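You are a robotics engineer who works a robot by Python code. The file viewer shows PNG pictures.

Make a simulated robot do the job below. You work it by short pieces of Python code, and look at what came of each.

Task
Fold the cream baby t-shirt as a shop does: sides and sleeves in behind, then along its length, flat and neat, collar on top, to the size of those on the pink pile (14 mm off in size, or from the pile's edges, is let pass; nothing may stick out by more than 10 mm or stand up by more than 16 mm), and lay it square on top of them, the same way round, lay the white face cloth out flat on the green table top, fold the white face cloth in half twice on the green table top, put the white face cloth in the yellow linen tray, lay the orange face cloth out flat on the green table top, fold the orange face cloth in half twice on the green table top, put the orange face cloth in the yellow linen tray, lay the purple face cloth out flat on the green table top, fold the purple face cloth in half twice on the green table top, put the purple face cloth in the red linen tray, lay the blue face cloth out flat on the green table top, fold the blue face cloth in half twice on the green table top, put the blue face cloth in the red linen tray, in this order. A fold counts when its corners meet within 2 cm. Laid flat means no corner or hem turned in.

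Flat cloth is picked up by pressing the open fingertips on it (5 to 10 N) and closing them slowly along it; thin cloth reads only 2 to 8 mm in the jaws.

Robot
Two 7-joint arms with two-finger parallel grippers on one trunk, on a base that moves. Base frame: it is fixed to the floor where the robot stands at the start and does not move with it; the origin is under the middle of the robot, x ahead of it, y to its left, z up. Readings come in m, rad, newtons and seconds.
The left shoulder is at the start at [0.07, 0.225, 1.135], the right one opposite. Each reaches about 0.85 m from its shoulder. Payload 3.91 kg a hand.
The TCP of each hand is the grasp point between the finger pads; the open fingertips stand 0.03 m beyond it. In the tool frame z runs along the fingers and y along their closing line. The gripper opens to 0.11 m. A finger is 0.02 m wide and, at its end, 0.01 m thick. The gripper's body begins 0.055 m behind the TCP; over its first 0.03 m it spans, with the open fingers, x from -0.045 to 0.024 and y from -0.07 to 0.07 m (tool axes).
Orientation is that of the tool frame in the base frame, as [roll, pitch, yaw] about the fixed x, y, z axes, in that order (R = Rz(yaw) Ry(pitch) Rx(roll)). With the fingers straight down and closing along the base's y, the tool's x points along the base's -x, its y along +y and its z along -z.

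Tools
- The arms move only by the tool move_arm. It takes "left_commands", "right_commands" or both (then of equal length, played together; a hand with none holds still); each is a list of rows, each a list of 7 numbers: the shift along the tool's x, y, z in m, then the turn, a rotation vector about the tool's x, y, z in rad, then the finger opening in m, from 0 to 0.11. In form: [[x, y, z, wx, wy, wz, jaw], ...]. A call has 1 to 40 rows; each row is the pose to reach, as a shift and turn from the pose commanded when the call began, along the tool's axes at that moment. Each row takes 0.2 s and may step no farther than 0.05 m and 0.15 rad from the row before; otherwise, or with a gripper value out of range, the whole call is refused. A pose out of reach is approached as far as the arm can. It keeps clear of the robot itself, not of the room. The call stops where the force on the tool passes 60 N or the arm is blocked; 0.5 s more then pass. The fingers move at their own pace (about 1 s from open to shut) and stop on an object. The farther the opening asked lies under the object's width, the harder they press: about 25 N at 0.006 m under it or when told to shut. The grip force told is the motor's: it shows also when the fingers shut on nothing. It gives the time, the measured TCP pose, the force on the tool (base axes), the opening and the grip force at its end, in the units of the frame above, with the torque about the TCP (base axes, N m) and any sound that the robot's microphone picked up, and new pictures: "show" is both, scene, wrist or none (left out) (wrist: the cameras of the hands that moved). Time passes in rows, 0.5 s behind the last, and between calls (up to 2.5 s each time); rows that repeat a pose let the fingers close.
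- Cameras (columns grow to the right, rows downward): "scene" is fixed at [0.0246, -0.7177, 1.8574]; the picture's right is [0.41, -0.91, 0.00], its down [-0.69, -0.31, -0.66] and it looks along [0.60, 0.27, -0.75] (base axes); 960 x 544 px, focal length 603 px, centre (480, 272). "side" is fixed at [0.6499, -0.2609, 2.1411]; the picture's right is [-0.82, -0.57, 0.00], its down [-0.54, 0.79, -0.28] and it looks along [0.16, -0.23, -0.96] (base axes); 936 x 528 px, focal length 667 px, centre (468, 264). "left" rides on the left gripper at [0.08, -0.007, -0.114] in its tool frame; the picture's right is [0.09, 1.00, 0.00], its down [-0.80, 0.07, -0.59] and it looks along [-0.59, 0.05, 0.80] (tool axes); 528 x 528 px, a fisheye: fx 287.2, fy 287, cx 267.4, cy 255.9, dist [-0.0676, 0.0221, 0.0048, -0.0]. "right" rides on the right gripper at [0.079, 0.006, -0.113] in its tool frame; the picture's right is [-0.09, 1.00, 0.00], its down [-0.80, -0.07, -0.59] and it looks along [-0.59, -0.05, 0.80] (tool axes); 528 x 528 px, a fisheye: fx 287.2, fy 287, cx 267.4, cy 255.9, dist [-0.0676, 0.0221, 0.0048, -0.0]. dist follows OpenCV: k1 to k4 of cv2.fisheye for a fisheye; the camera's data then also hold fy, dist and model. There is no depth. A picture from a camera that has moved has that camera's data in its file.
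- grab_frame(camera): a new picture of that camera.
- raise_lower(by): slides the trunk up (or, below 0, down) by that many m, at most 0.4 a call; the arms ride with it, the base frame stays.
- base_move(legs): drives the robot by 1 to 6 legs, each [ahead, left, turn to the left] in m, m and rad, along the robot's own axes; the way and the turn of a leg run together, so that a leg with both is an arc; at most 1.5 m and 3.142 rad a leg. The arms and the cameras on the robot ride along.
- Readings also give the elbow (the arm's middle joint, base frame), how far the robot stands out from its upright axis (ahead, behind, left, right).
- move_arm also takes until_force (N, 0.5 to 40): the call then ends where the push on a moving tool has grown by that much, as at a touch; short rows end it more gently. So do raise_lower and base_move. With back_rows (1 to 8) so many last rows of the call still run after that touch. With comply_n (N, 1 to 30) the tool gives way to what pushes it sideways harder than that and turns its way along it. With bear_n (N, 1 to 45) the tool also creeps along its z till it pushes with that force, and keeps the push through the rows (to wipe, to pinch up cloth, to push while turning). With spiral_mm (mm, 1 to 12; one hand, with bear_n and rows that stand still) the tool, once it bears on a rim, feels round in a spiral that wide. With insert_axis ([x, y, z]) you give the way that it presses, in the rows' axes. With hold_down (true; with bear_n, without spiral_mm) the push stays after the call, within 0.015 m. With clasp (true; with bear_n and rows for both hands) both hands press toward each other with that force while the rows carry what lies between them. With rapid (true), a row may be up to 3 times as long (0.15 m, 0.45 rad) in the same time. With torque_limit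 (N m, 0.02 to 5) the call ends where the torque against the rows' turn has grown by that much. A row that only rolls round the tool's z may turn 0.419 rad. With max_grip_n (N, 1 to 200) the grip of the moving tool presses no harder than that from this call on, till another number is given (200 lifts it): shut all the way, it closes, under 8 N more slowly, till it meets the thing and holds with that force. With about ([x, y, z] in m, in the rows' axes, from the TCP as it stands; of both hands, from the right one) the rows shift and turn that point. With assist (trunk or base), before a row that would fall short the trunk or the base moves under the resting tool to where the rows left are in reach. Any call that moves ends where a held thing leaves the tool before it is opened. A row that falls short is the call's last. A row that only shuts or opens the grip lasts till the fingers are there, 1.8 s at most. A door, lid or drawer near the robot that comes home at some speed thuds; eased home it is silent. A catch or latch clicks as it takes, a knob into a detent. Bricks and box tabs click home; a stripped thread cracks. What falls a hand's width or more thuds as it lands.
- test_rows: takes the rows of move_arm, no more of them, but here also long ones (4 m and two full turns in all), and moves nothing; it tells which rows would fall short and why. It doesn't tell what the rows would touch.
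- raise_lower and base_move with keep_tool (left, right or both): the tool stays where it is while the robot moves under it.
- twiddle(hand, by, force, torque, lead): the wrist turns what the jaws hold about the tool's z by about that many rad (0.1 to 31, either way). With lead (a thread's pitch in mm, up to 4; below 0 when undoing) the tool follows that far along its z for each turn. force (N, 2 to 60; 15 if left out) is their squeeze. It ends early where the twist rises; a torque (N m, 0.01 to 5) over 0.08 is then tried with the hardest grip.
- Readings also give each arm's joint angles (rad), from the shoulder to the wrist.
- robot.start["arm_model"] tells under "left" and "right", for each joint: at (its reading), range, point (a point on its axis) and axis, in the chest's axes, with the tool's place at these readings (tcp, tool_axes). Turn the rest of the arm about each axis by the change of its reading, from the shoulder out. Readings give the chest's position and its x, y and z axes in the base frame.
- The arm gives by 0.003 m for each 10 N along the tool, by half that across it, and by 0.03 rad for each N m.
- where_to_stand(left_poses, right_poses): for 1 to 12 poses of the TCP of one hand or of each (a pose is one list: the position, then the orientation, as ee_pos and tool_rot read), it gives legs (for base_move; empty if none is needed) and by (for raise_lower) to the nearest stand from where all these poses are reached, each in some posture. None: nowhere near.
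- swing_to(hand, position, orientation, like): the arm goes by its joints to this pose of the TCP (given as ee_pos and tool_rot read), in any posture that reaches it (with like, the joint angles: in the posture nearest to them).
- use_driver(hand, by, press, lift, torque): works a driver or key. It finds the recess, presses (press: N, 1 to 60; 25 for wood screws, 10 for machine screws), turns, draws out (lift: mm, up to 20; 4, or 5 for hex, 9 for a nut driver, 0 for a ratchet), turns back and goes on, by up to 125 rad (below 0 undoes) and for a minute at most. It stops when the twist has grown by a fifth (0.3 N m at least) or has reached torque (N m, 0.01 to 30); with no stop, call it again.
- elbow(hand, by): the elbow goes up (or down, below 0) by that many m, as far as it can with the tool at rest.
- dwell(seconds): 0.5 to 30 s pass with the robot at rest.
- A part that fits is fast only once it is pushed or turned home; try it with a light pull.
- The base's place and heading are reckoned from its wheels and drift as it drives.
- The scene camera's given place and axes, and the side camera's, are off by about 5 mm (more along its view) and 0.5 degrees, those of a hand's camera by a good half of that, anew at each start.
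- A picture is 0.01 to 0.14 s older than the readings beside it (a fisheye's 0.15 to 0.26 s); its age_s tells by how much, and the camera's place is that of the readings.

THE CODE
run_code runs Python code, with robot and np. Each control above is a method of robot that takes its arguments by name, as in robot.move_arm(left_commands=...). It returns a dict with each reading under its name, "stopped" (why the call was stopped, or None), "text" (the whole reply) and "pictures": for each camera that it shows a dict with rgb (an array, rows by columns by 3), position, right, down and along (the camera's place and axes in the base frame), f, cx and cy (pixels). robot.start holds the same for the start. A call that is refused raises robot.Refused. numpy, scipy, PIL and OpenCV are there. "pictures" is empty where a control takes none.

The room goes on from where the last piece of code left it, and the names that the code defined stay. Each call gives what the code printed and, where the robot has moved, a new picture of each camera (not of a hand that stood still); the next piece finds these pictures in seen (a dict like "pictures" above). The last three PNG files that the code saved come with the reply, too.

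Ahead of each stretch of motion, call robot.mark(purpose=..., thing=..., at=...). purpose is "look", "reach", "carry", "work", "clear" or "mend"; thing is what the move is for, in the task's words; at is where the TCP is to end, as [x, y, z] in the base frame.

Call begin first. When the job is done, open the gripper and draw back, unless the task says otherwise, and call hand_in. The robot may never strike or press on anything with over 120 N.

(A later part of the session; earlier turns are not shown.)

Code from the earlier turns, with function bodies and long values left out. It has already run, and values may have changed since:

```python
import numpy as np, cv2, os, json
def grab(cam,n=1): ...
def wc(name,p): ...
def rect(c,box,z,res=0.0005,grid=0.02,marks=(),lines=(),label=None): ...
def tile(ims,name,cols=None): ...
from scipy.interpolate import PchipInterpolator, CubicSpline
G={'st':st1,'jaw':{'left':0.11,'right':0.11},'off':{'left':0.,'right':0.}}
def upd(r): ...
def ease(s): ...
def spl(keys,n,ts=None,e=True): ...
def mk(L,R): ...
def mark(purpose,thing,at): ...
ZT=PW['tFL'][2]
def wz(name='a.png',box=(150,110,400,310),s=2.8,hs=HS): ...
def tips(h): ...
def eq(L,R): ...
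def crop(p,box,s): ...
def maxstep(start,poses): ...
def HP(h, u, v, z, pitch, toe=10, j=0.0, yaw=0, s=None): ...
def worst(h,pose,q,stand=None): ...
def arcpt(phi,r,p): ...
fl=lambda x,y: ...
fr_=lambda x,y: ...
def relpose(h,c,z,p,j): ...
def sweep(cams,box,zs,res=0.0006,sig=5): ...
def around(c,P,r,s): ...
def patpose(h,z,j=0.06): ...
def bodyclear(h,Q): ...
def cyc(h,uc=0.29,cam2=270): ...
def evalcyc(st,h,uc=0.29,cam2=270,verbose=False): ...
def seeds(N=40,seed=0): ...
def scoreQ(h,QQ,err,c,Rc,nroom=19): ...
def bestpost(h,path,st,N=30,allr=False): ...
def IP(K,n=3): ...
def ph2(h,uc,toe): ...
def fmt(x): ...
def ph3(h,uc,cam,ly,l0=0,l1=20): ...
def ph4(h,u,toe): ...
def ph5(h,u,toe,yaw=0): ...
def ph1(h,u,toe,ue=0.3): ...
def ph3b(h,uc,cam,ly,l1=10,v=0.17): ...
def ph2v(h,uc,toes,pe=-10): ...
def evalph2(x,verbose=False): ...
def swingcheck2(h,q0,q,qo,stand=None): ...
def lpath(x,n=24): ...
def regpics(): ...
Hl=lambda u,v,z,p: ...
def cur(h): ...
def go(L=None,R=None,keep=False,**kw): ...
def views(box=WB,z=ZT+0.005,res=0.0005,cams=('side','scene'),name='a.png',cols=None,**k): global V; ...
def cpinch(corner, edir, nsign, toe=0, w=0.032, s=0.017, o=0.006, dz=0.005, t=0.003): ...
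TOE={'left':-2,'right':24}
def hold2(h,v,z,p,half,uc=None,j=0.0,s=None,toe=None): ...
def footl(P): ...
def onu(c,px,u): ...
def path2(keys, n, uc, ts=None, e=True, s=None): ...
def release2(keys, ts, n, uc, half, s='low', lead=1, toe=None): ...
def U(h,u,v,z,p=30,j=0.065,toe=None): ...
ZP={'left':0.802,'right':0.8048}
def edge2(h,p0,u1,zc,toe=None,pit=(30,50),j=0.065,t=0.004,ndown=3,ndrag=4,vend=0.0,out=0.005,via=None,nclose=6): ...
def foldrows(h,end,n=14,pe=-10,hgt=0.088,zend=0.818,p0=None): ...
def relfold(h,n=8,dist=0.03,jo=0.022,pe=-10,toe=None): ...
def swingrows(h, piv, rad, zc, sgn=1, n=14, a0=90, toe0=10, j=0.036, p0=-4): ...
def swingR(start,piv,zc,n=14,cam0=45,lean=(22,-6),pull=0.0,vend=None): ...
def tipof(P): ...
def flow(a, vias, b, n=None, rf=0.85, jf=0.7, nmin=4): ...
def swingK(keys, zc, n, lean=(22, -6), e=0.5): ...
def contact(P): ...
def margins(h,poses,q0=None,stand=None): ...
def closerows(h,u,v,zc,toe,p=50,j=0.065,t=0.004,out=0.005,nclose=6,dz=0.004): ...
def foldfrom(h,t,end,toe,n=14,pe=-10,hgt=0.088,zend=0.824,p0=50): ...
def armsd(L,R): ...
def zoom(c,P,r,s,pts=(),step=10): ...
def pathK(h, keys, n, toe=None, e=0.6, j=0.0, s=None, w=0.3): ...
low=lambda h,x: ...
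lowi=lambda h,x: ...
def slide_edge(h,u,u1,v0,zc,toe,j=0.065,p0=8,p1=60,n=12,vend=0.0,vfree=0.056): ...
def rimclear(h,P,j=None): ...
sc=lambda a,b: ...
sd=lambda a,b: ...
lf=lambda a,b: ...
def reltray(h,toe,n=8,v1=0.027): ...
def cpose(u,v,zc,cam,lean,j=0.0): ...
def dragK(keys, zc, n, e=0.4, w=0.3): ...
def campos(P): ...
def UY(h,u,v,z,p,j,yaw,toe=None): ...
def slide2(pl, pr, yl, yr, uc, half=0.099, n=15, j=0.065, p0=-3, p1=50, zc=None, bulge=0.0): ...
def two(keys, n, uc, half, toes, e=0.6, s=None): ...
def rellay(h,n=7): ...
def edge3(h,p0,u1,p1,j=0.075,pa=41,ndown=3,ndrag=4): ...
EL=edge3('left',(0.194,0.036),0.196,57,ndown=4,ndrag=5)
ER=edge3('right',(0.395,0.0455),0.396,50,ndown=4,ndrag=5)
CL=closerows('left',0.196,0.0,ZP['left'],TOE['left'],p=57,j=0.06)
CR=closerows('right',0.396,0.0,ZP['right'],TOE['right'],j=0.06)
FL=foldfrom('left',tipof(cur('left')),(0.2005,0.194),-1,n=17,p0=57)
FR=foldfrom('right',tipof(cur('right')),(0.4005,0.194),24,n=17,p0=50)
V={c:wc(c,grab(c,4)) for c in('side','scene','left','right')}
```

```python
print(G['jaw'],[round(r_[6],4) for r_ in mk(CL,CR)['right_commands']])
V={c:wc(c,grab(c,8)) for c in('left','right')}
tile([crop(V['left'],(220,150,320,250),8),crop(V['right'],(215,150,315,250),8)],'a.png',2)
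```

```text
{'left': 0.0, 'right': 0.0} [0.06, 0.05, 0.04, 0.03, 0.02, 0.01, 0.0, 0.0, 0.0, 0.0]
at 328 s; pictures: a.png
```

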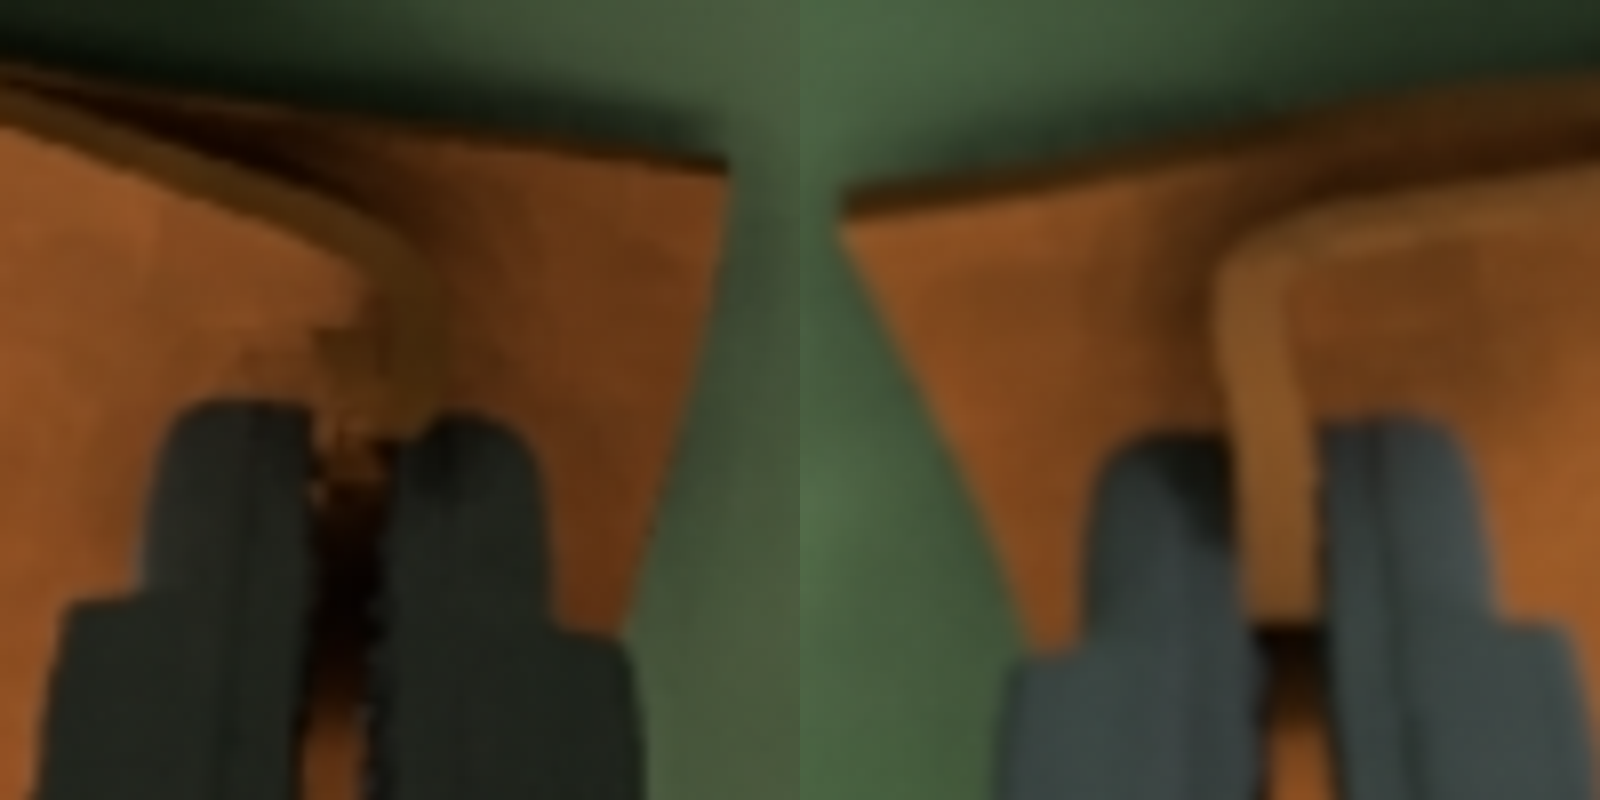

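```python
Lr,Rr=relfold('left',dist=0.034),relfold('right',dist=0.034)
print(margins('left',Lr),margins('right',Rr))
mark('clear','orange face cloth',Lr[-1][0])
go(Lr,Rr)
views(box=(0.12,0.06,0.48,0.28),cams=('side','scene','left','right'),name='a.png',res=0.0004,cols=2)
```

```text
mar 0.29@5 j1 body 0.019@4 err 0.000  q [ 0.47 -0.1  -0.25  1.    0.16 -1.66 -1.68] mar 0.26@7 j4 body 0.054@5 err 0.000 pile 0.028 q [ 0.75  0.45 -1.01  1.09 -1.21 -0.23  0.55]
  > left joints allow a turn about the tool's z of: [2.793, -1.92]
  > right joints allow a turn about the tool's z of: [2.793, -4.363]
  > stops so far: 1
L tcp [0.2013 0.2397 0.8849] cam 180 lean [ 1.2 10. ] jaw 0.0256 gf 0.0 F [-3.  -0.1 -3.9] q [ 0.46 -0.1  -0.26  1.02  0.15 -1.66 -1.66] elb [ 0.2  -0.09  1.12]
R tcp [0.412  0.2386 0.8827] cam 355 lean [24.   9.1] jaw 0.0255 gf 0.1 F [-0.5  1.9 -1.2] q [ 0.74  0.46 -1.    1.12 -1.22 -0.25  0.56] elb [0.71 0.07 1.18]
at 330 s; pictures: scene, right, left, side, a.png
```

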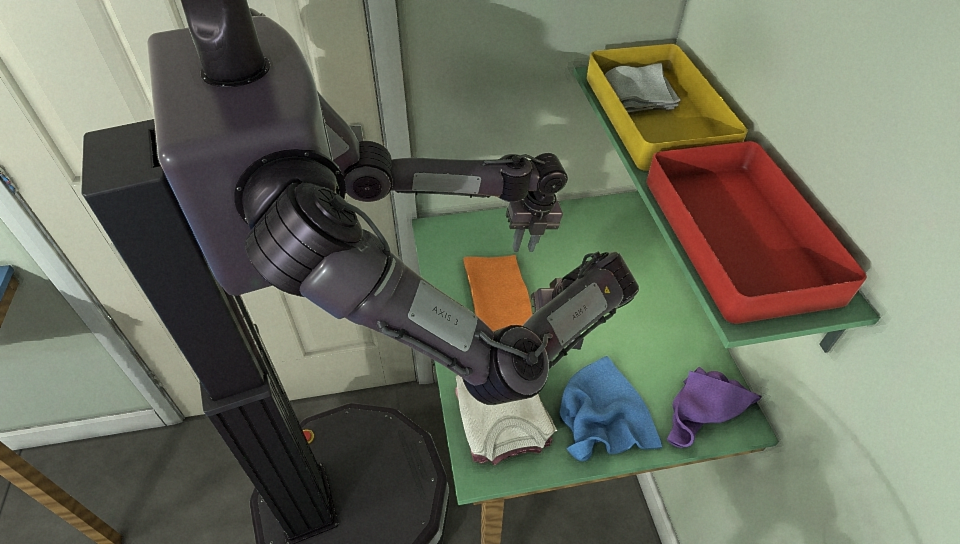

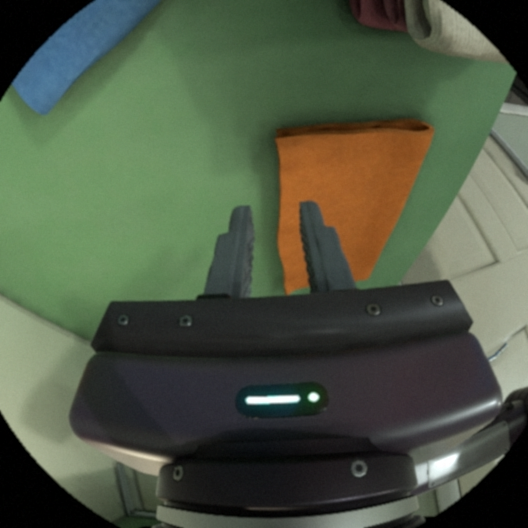

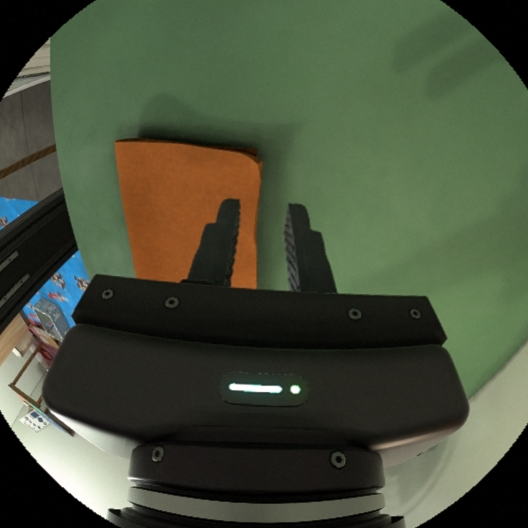

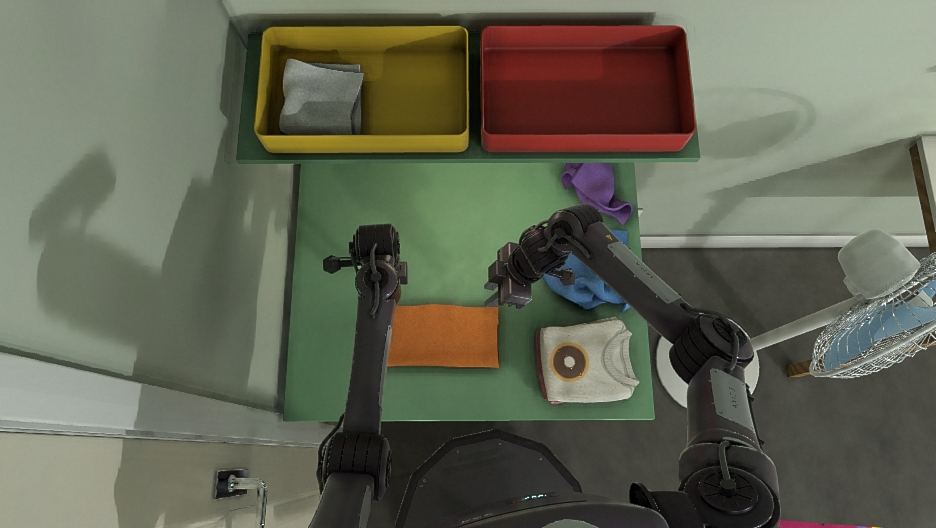

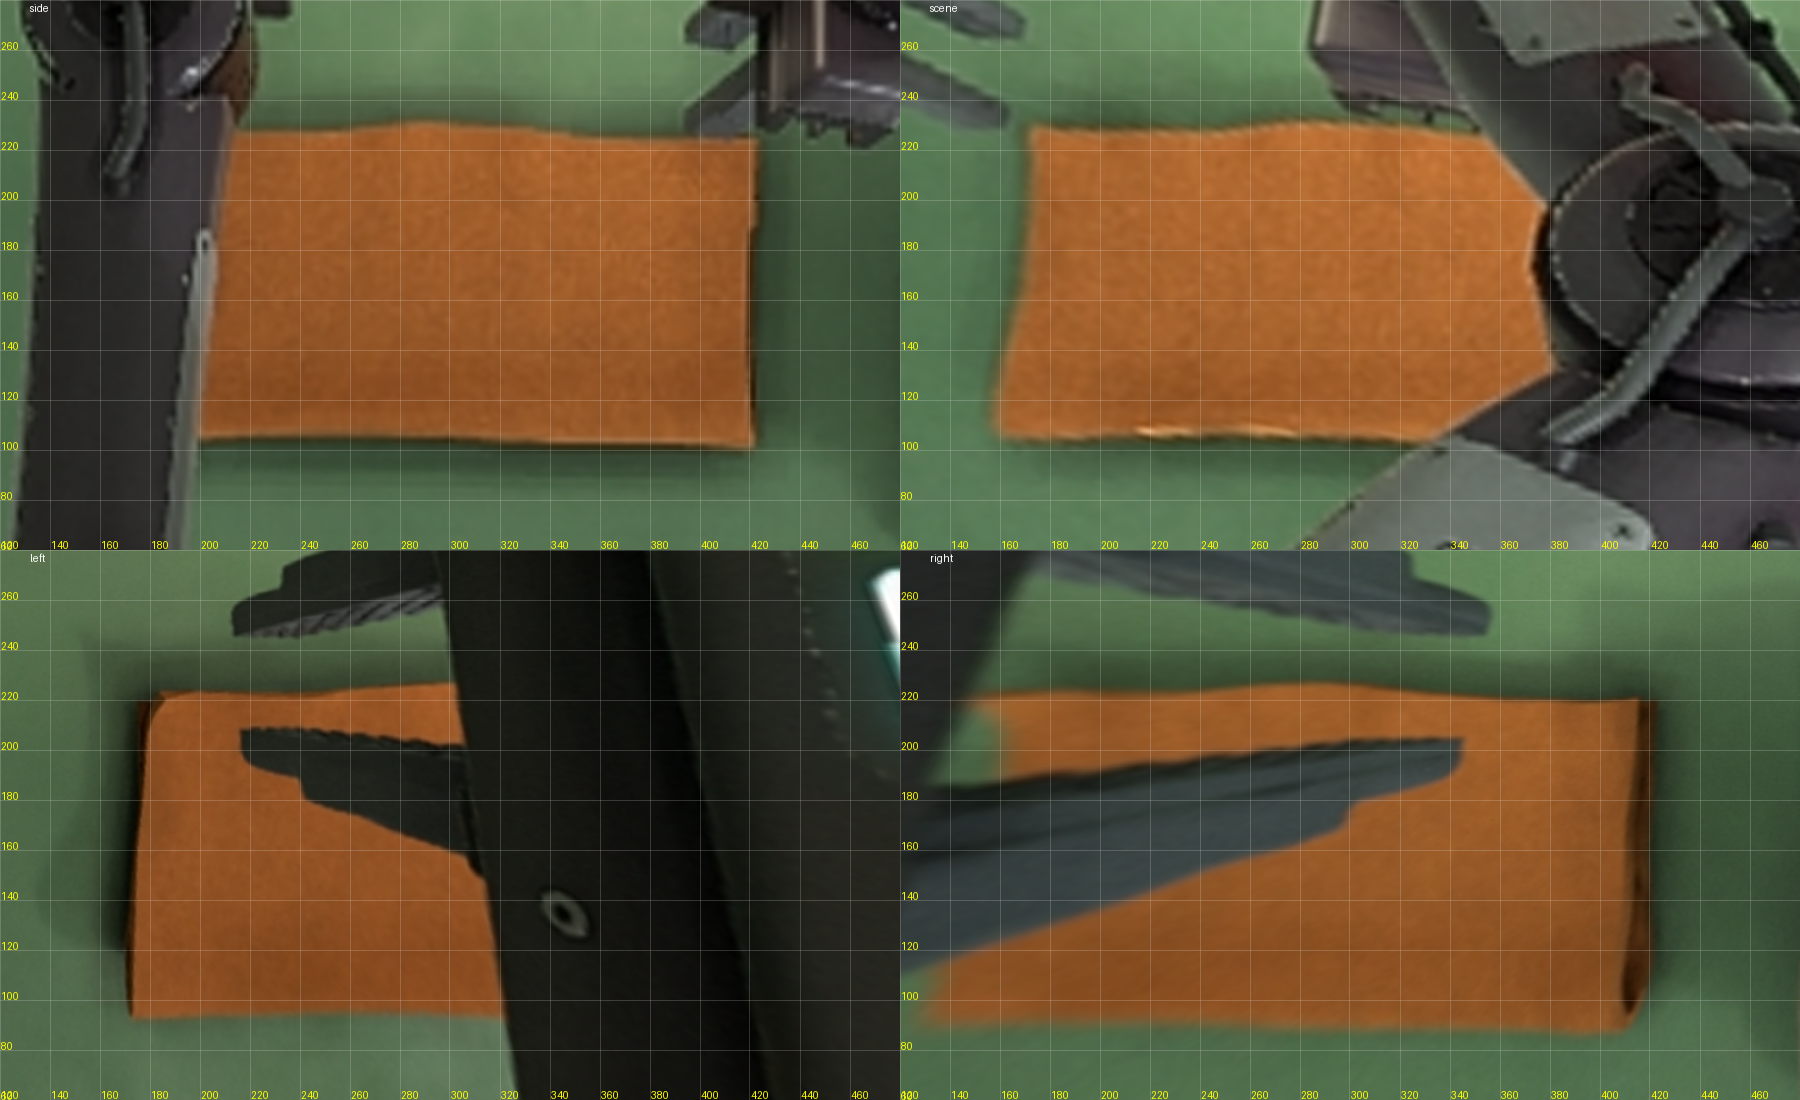

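```python
SK=[(0.400,0.163,45),(0.391,0.113,26),(0.363,0.066,5),(0.310,0.027,-17),(0.25,0.011,-37),(0.217,0.011,-47)]
P0=cpose(0.400,0.163,0.8055,45,(22,-6))
Ra=flow(cur('right'),[(0.393,0.182,0.846)],P0)
S2=swingK(SK,0.8055,15,e=0.4)
X=Ra+[Ra[-1]]+S2
print(len(Ra),maxstep(cur('right'),X),margins('right',X),armsd([cur('left')]*len(X),X).min())
assert maxstep(cur('right'),X)<1.06
mark('work','orange face cloth',X[-1][0])
go(None,X,keep=True)
views(box=(0.08,-0.06,0.38,0.26),cams=('side','scene','left','right'),name='a.png',res=0.00062,cols=4)
```

```text
9 1.0190806343086392 mar 0.28@0 j4 body 0.025@24 err 0.000 pile 0.020 q [ 0.14  0.08 -1.1   1.44 -0.29 -1.01  0.87] 0.043
  > right joints allow a turn about the tool's z of: [1.396, -4.363]
  > stops so far: 1
L tcp [0.2005 0.2386 0.8851] cam 180 lean [1.1 9.9] jaw 0.0256 gf 0.0 F [-2.4 -0.4 -3. ] q [ 0.46 -0.1  -0.25  1.02  0.15 -1.66 -1.67] elb [ 0.2  -0.09  1.12]
R tcp [0.2171 0.0081 0.8386] cam 311 lean [22.  -5.8] jaw 0.0000 gf 18.9 F [-0.5  0.5  0.9] q [ 0.15  0.09 -1.11  1.45 -0.3  -1.01  0.89] elb [ 0.63 -0.09  1.08]
at 336 s; pictures: scene, right, side, a.png
```

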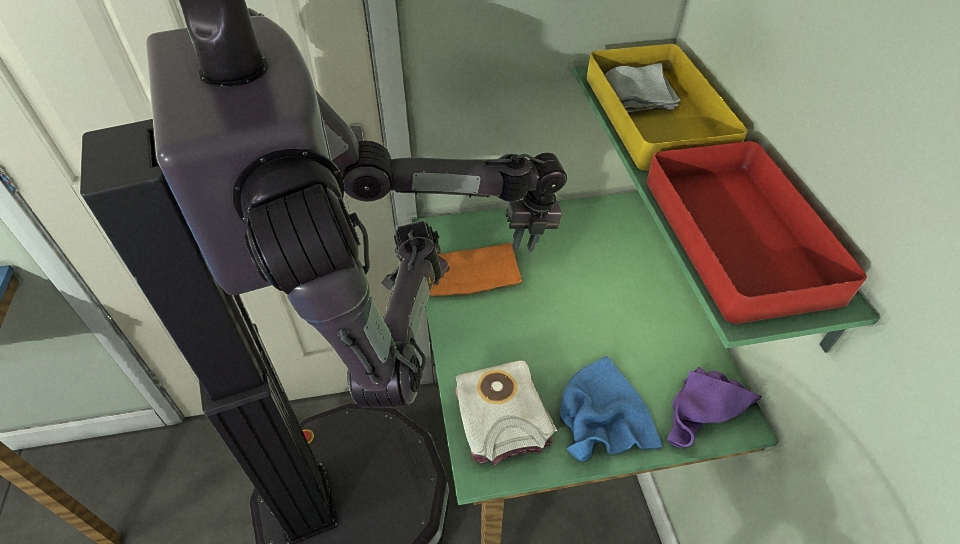

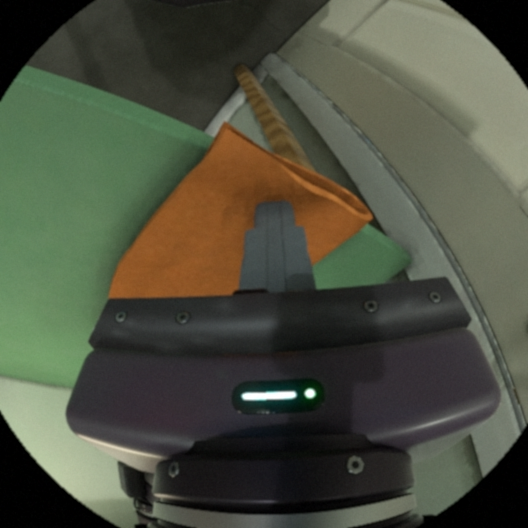

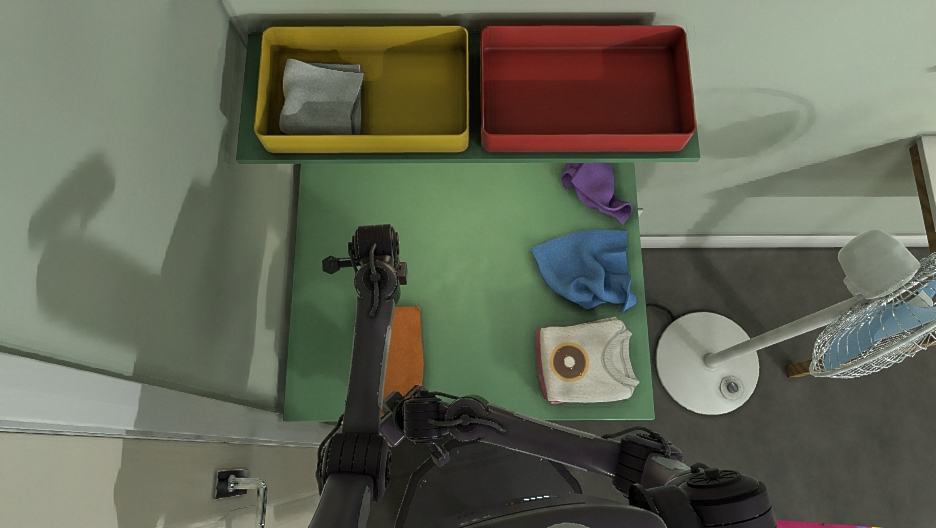

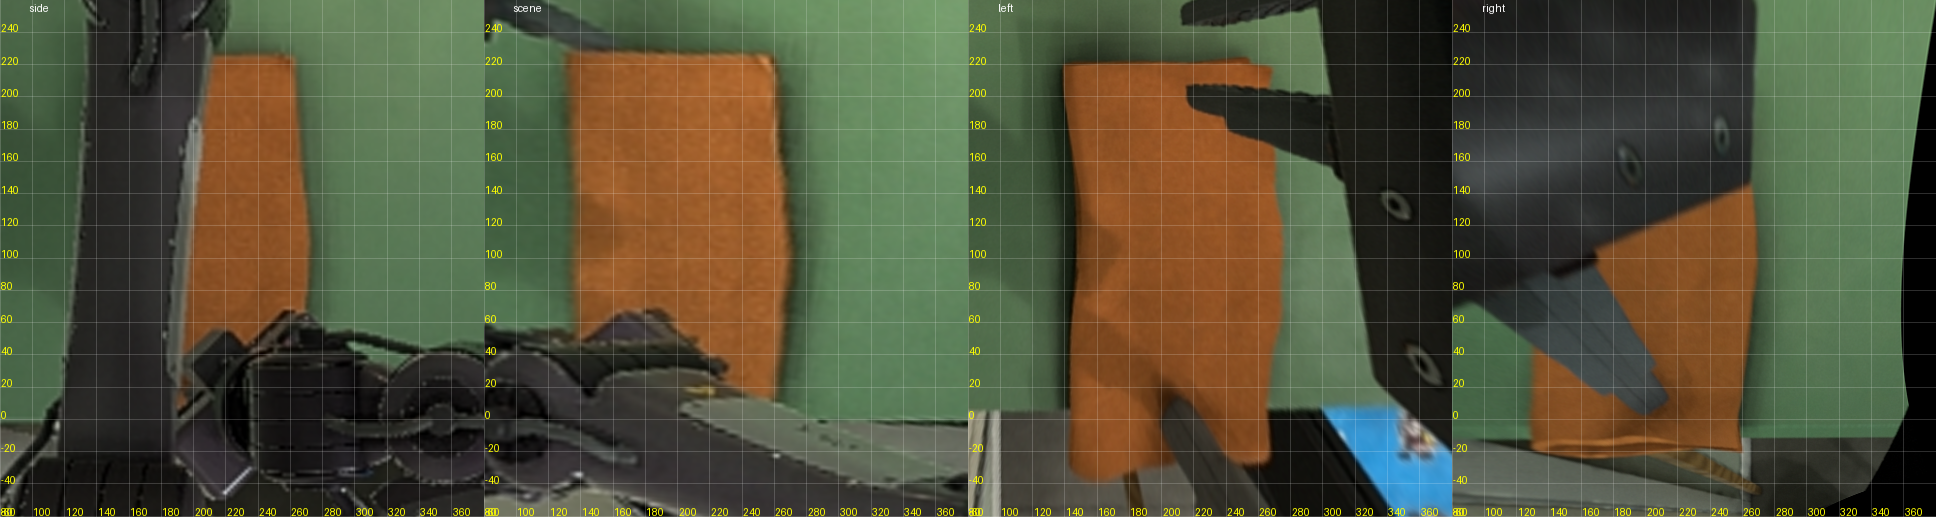

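```python
WAITR=HP('right',0.52,0.28,0.93,28,16,0.0)
cr=cur('right');t0=tipof(cr)
Rr=flow(cr,[t0+[0.006,0,0.025],t0+[0.08,0.025,0.07],(0.42,0.15,0.92)],WAITR,n=15,rf=1.0)
A=pathK('left',[(*tipof(cur('left')),-10),(0.202,0.10,0.868,18),(0.203,0.0,0.855,41),(0.203,-0.026,0.815,56),(0.203,*tipof(U('left',0.203,0.001,0.8095,67,0.052))[1:],67)],15,e=0.4)
A=[(p,R,min(0.052,0.026+0.005*i)) for i,(p,R,j) in enumerate(A)]
L=[cur('left')]*4+A;L,Rr=eq(L,Rr)
for x in A[7:]:print(np.round(lowi('left',x),3),np.round(x[0]+x[1]@np.array([0,x[2]/2,0.03]),3))
print(armsd(L,Rr).min(),maxstep(cur('left'),L),maxstep(cr,Rr));print(margins('right',Rr));print(margins('left',L))
C=closerows('left',0.203,0.001,0.8095,-1,p=67,j=0.052,t=0.007,dz=0.0005,out=0.003,nclose=5)
F=foldfrom('left',tipof(C[-1]),(0.202,0.192),-1,n=19,pe=-12,zend=0.829,p0=67)
print(maxstep(C[-1],F),margins('left',L+C+F))
```

```text
[0.203 0.012 0.849] [0.203 0.056 0.877]
[ 0.203 -0.011  0.842] [0.203 0.03  0.874]
[ 0.203 -0.025  0.833] [0.203 0.012 0.869]
[ 0.203 -0.036  0.816] [ 0.203 -0.002  0.855]
[ 0.203 -0.041  0.798] [ 0.203 -0.011  0.84 ]
[ 0.203 -0.038  0.784] [ 0.203 -0.011  0.828]
[ 0.203 -0.029  0.772] [ 0.203 -0.006  0.818]
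[ 0.203 -0.019  0.762] [0.203 0.001 0.81 ]
0.028 0.7675389292899866 0.954252389978579
mar 0.50@0 j1 body 0.023@1 err 0.000  q [ 0.21  0.86 -0.58  1.84 -0.75 -0.71  0.16]
mar 0.20@14 j0 body 0.021@0 err 0.000  q [-0.77  0.14 -0.19  1.51  0.05  0.44 -1.58]
1.2311311209702098 mar 0.20@14 j0 body 0.020@46 err 0.000  q [ 0.36 -0.08 -0.28  1.08  0.23 -1.66 -1.73]
at 336 s; pictures: none, as the robot has not moved
```

```python
def foldfrom(h,t,end,toe,n=14,pe=-10,hgt=0.088,zend=0.824,p0=50):
    d=end[1]-t[1];k=hgt/0.088
    K=np.array([(t[1],t[2]),(t[1]+0.06*d,ZT+0.036*k),(t[1]+0.26*d,ZT+0.076*k),(t[1]+0.52*d,ZT+hgt+0.002),(t[1]+0.79*d,ZT+0.064*k+max(0,zend-0.824)),(end[1],zend)])
    dd=np.linalg.norm(np.diff(K,axis=0),axis=1);ts=np.r_[0,np.cumsum(dd)]/dd.sum();tt=np.arange(1,n+1)/n;s=0.55*ease(tt)+0.45*tt;g=0.45*ease(tt)+0.55*tt
    return [HP(h,t[0]+(end[0]-t[0])*(x[0]-t[1])/d,x[0],x[1],p0+(pe-p0)*gi,toe) for x,gi in zip(PchipInterpolator(ts,K)(s),g)]
A=pathK('left',[(*tipof(cur('left')),-10),(0.202,0.10,0.868,18),(0.203,0.003,0.853,41),(0.203,-0.02,0.813,56),(0.203,*tipof(U('left',0.203,0.001,0.8095,67,0.052))[1:],67)],14,e=0.4)
A=[(p,R,min(0.052,0.026+0.005*i)) for i,(p,R,j) in enumerate(A)]
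L=[cur('left')]*4+A;L,Rr=eq(L,Rr[:15])
print([tuple(np.round(lowi('left',x)[1:],3)) for x in A[8:]],armsd(L,Rr).min(),maxstep(cur('left'),L))
mark('reach','orange face cloth',L[-1][0])
go(L,Rr)
views(box=(0.08,-0.06,0.38,0.26),cams=('side','scene'),name='a.png',res=0.0005)
wz('b.png',hs=('left',),box=(100,60,460,330),s=2.4)
```

```text
[(np.float64(-0.018), np.float64(0.835)), (np.float64(-0.029), np.float64(0.819)), (np.float64(-0.035), np.float64(0.799)), (np.float64(-0.033), np.float64(0.784)), (np.float64(-0.027), np.float64(0.772)), (np.float64(-0.019), np.float64(0.762))] 0.028 0.8201960430857149
  > left joints allow a turn about the tool's z of: [2.094, -1.396]
  > right joints allow a turn about the tool's z of: [3.491, -3.491]
  > stops so far: 1
L tcp [ 0.2046 -0.0377  0.7993] cam 181 lean [  1.2 -66.5] jaw 0.0517 gf 0.1 F [-1.8 -0.8 -2.5] q [-0.78  0.09 -0.13  1.52 -0.03  0.42 -1.62] elb [ 0.21 -0.44  1.16]
R tcp [0.5278 0.2652 0.9559] cam 8 lean [ 16.  -26.9] jaw 0.0000 gf 19.7 F [ 0.5  2.7 -1.4] q [ 0.22  0.87 -0.6   1.85 -0.74 -0.71  0.18] elb [ 0.84 -0.04  1.19]
at 341 s; pictures: scene, right, left, side, a.png, b.png
```

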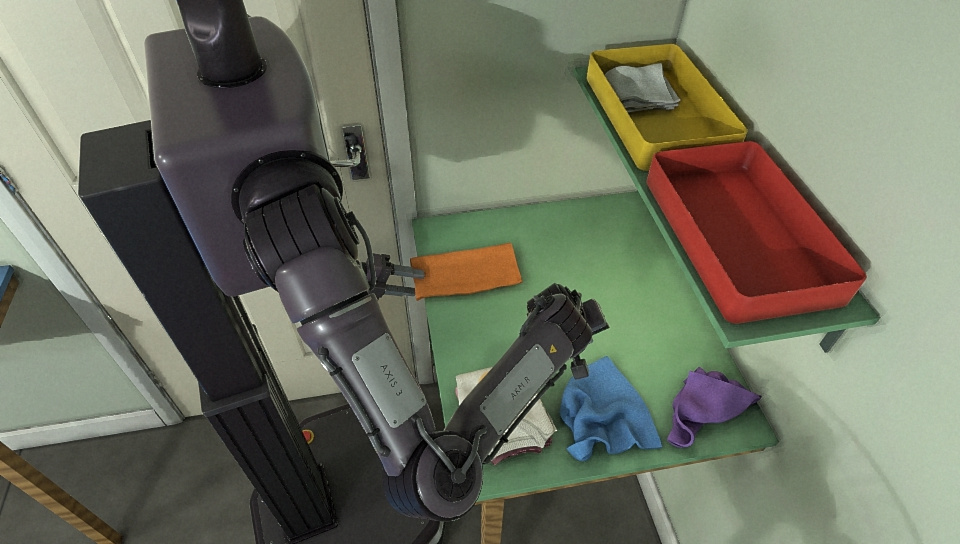

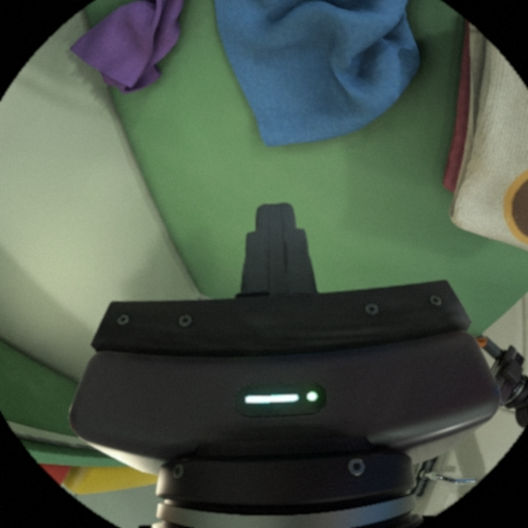

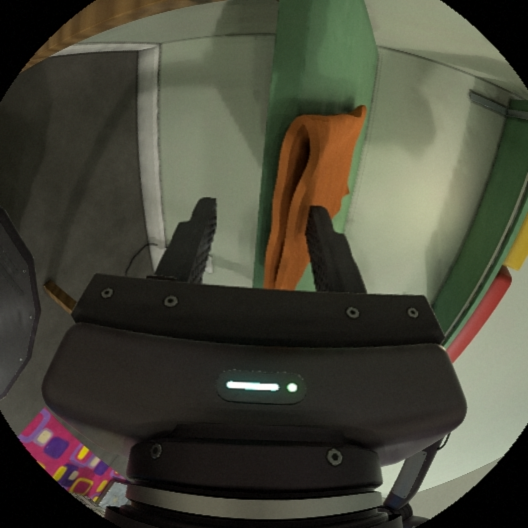

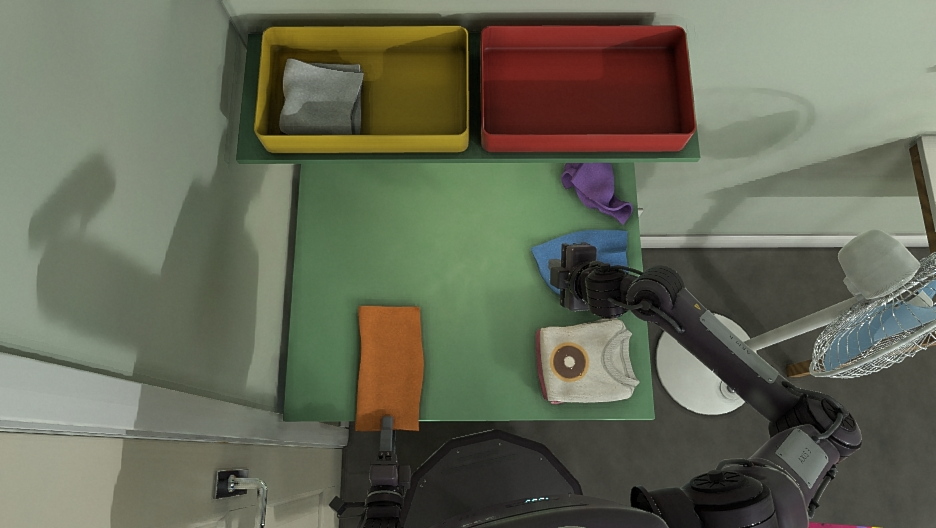

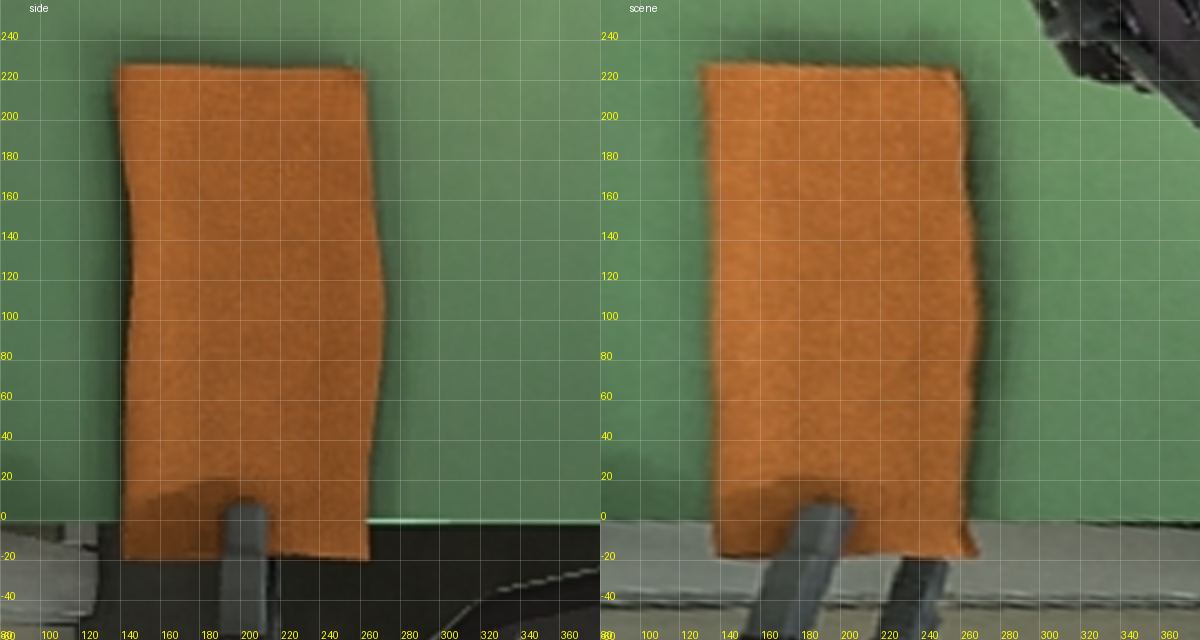

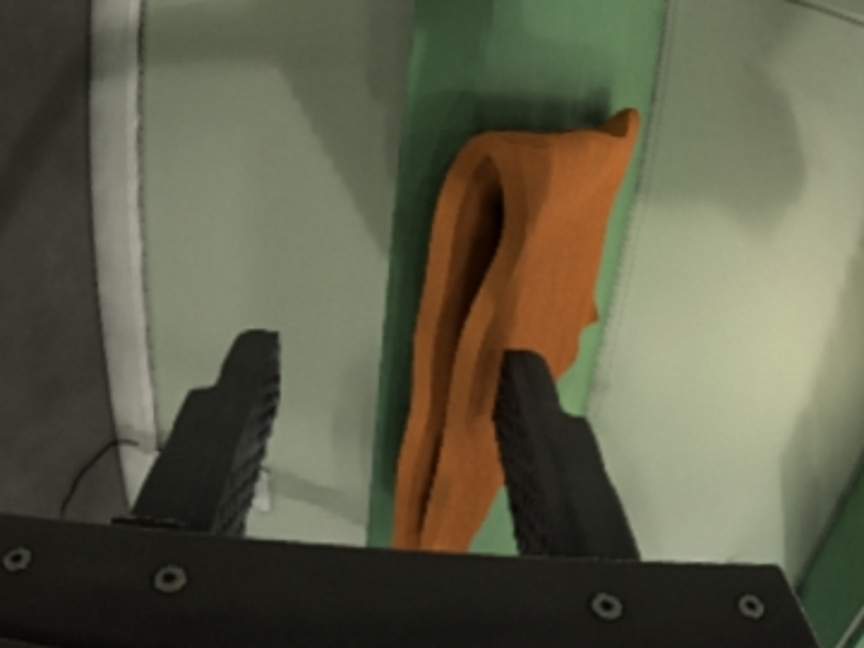

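```python
C=closerows('left',0.2035,0.001,0.8075,-1,p=67,j=0.052,t=0.007,dz=0.002,out=0.003,nclose=5)
F=foldfrom('left',tipof(C[-1]),(0.1995,0.199),-1,n=16,pe=-12,zend=0.828,p0=67)
print(maxstep(cur('left'),C+F),margins('left',C+F))
mark('work','orange face cloth',F[-1][0])
go(C+F)
views(box=(0.08,0.05,0.36,0.30),cams=('side','scene'),name='a.png',res=0.0004)
tile([crop(V['left'],(120,80,360,300),4),around(V['scene'],(0.2,0.16,0.82),45,9.7)],'b.png')
print(tips('left'))
```

```text
0.7518727697891933 mar 0.27@11 j0 body 0.016@16 err 0.000  q [ 0.39 -0.09 -0.27  1.02  0.26 -1.64 -1.76]
  > left joints allow a turn about the tool's z of: [2.967, -1.571]
  > stops so far: 1
L tcp [0.2006 0.2052 0.8583] cam 180 lean [ 0.9 11.7] jaw 0.0051 gf 25.2 F [-2.1 -0.1 -2. ] q [ 0.37 -0.08 -0.27  1.07  0.22 -1.65 -1.73] elb [ 0.2  -0.11  1.11]
R tcp [0.528  0.2648 0.9561] cam 8 lean [ 16.  -26.9] jaw 0.0000 gf 18.5 F [ 0.6  3.3 -1.3] q [ 0.22  0.87 -0.6   1.86 -0.74 -0.72  0.18] elb [ 0.84 -0.04  1.19]
[[0.2001 0.1883 0.8312]
 [0.2001 0.1966 0.8294]
 [0.2001 0.2016 0.8284]
 [0.2001 0.2099 0.8267]]
at 347 s; pictures: scene, left, side, a.png, b.png
```

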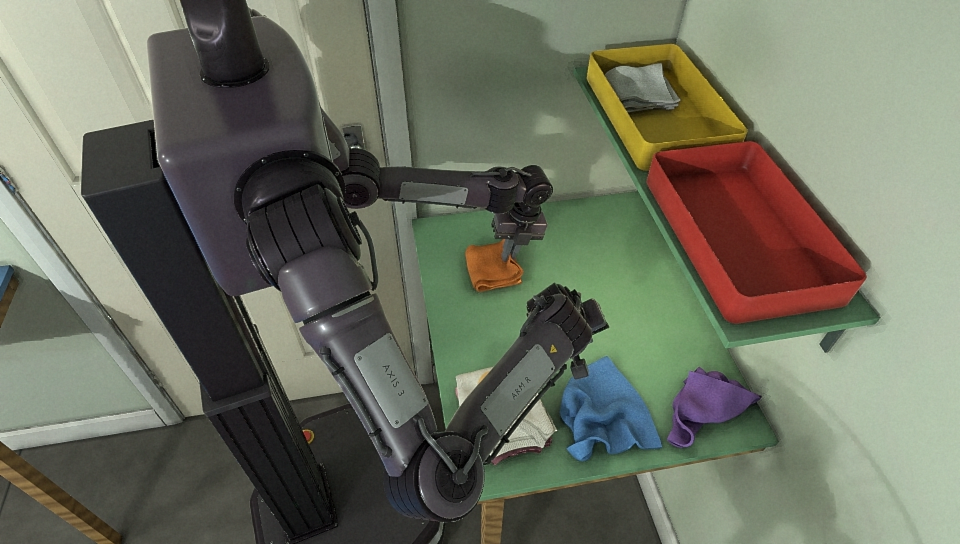

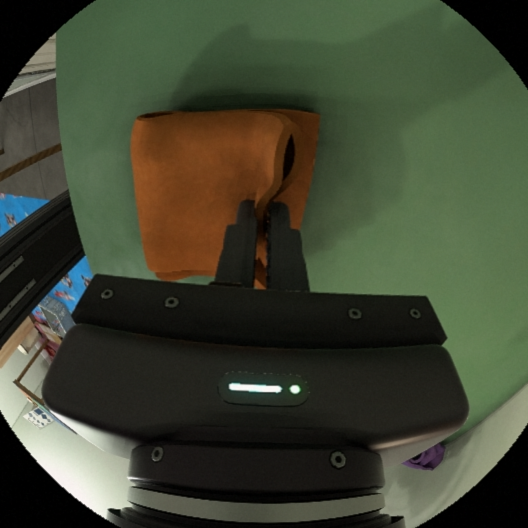

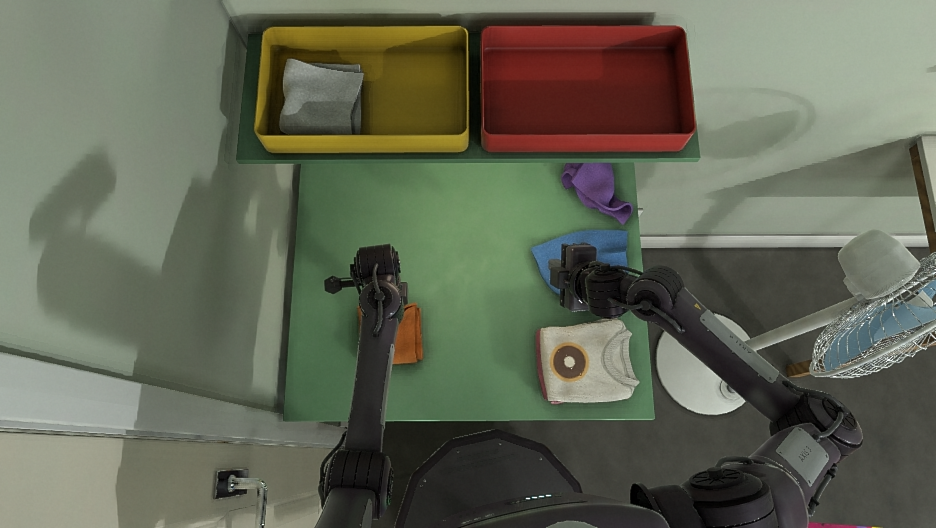

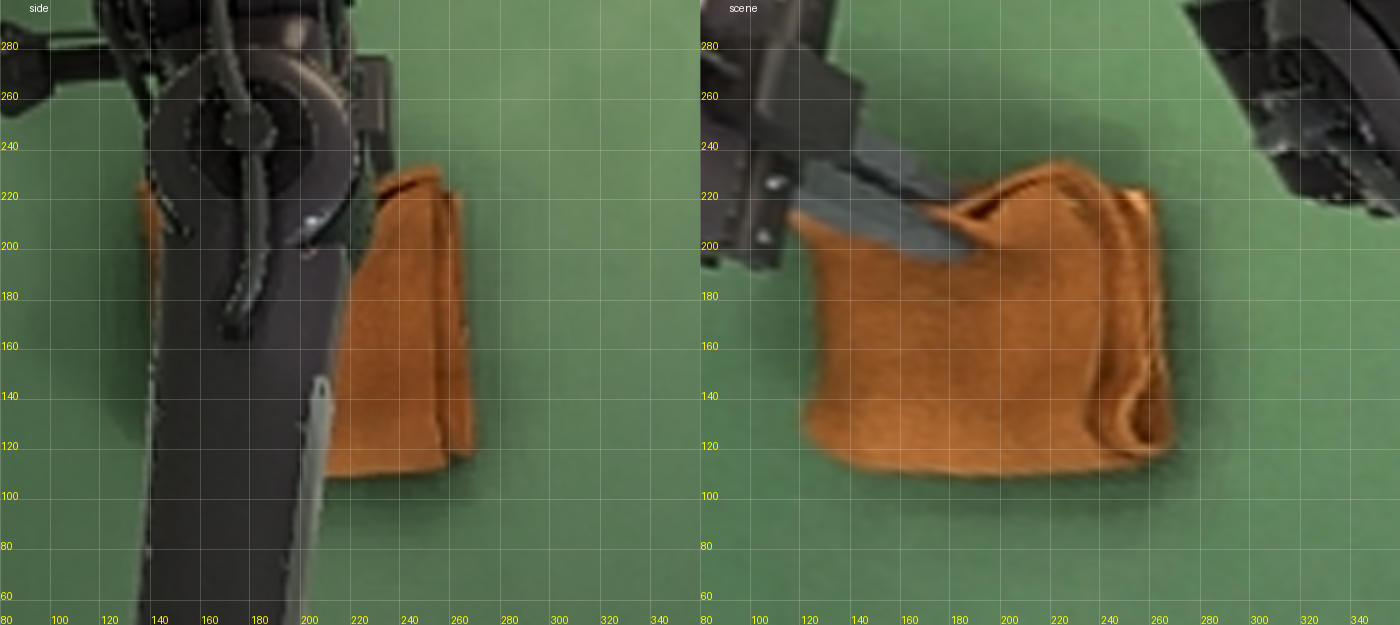

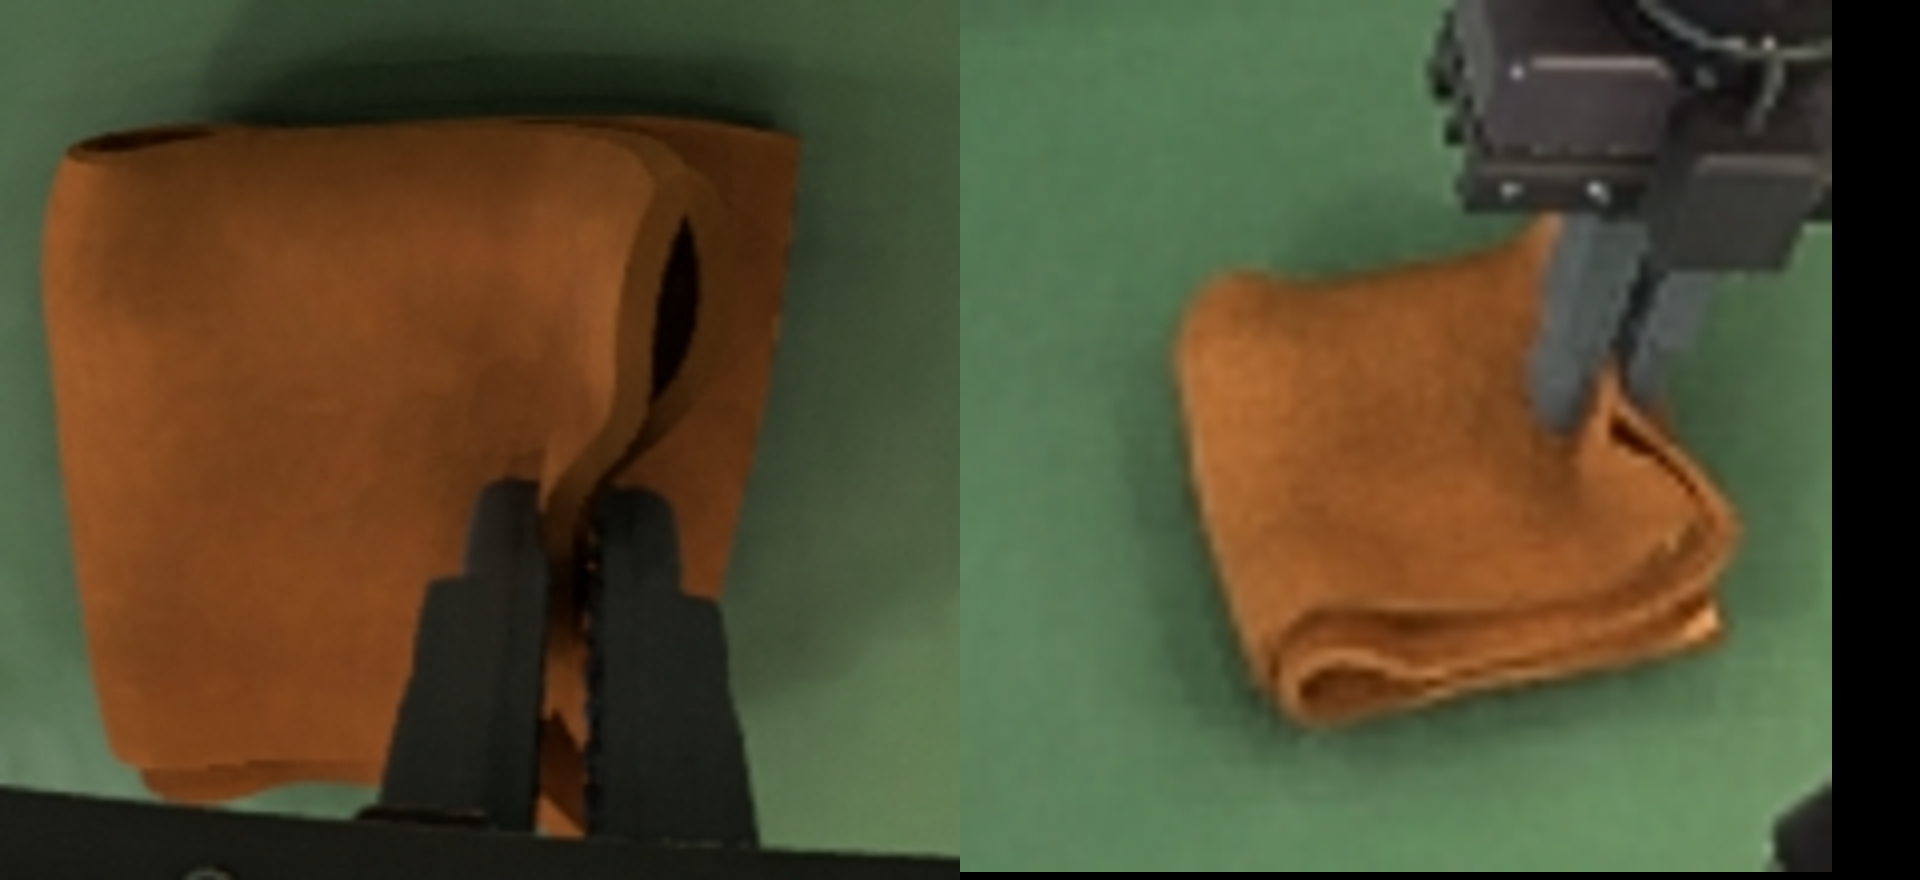

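```python
Lr=relfold('left',dist=0.032,jo=0.022,pe=-12,toe=-1)
mark('clear','orange face cloth',Lr[-1][0])
go(Lr)
views(box=(0.08,0.05,0.34,0.29),cams=('side','scene','left'),name='a.png',res=0.0004,z=ZT+0.015)
tile([crop(V['left'],(90,80,330,300),4),around(V['scene'],(0.2,0.16,0.82),45,9.7)],'b.png')
```

```text
> left joints allow a turn about the tool's z of: [2.793, -1.92]
  > stops so far: 1
L tcp [0.2003 0.2429 0.8905] cam 180 lean [ 1.2 12.2] jaw 0.0262 gf 0.1 F [-3.  -0.8 -3.3] q [ 0.51 -0.11 -0.26  0.96  0.2  -1.69 -1.71] elb [ 0.2  -0.08  1.13]
R tcp [0.5281 0.265  0.9559] cam 8 lean [ 16.  -26.9] jaw 0.0000 gf 19.7 F [ 1.5  2.9 -0.6] q [ 0.22  0.87 -0.6   1.86 -0.74 -0.72  0.18] elb [ 0.84 -0.04  1.19]
at 349 s; pictures: scene, left, side, a.png, b.png
```

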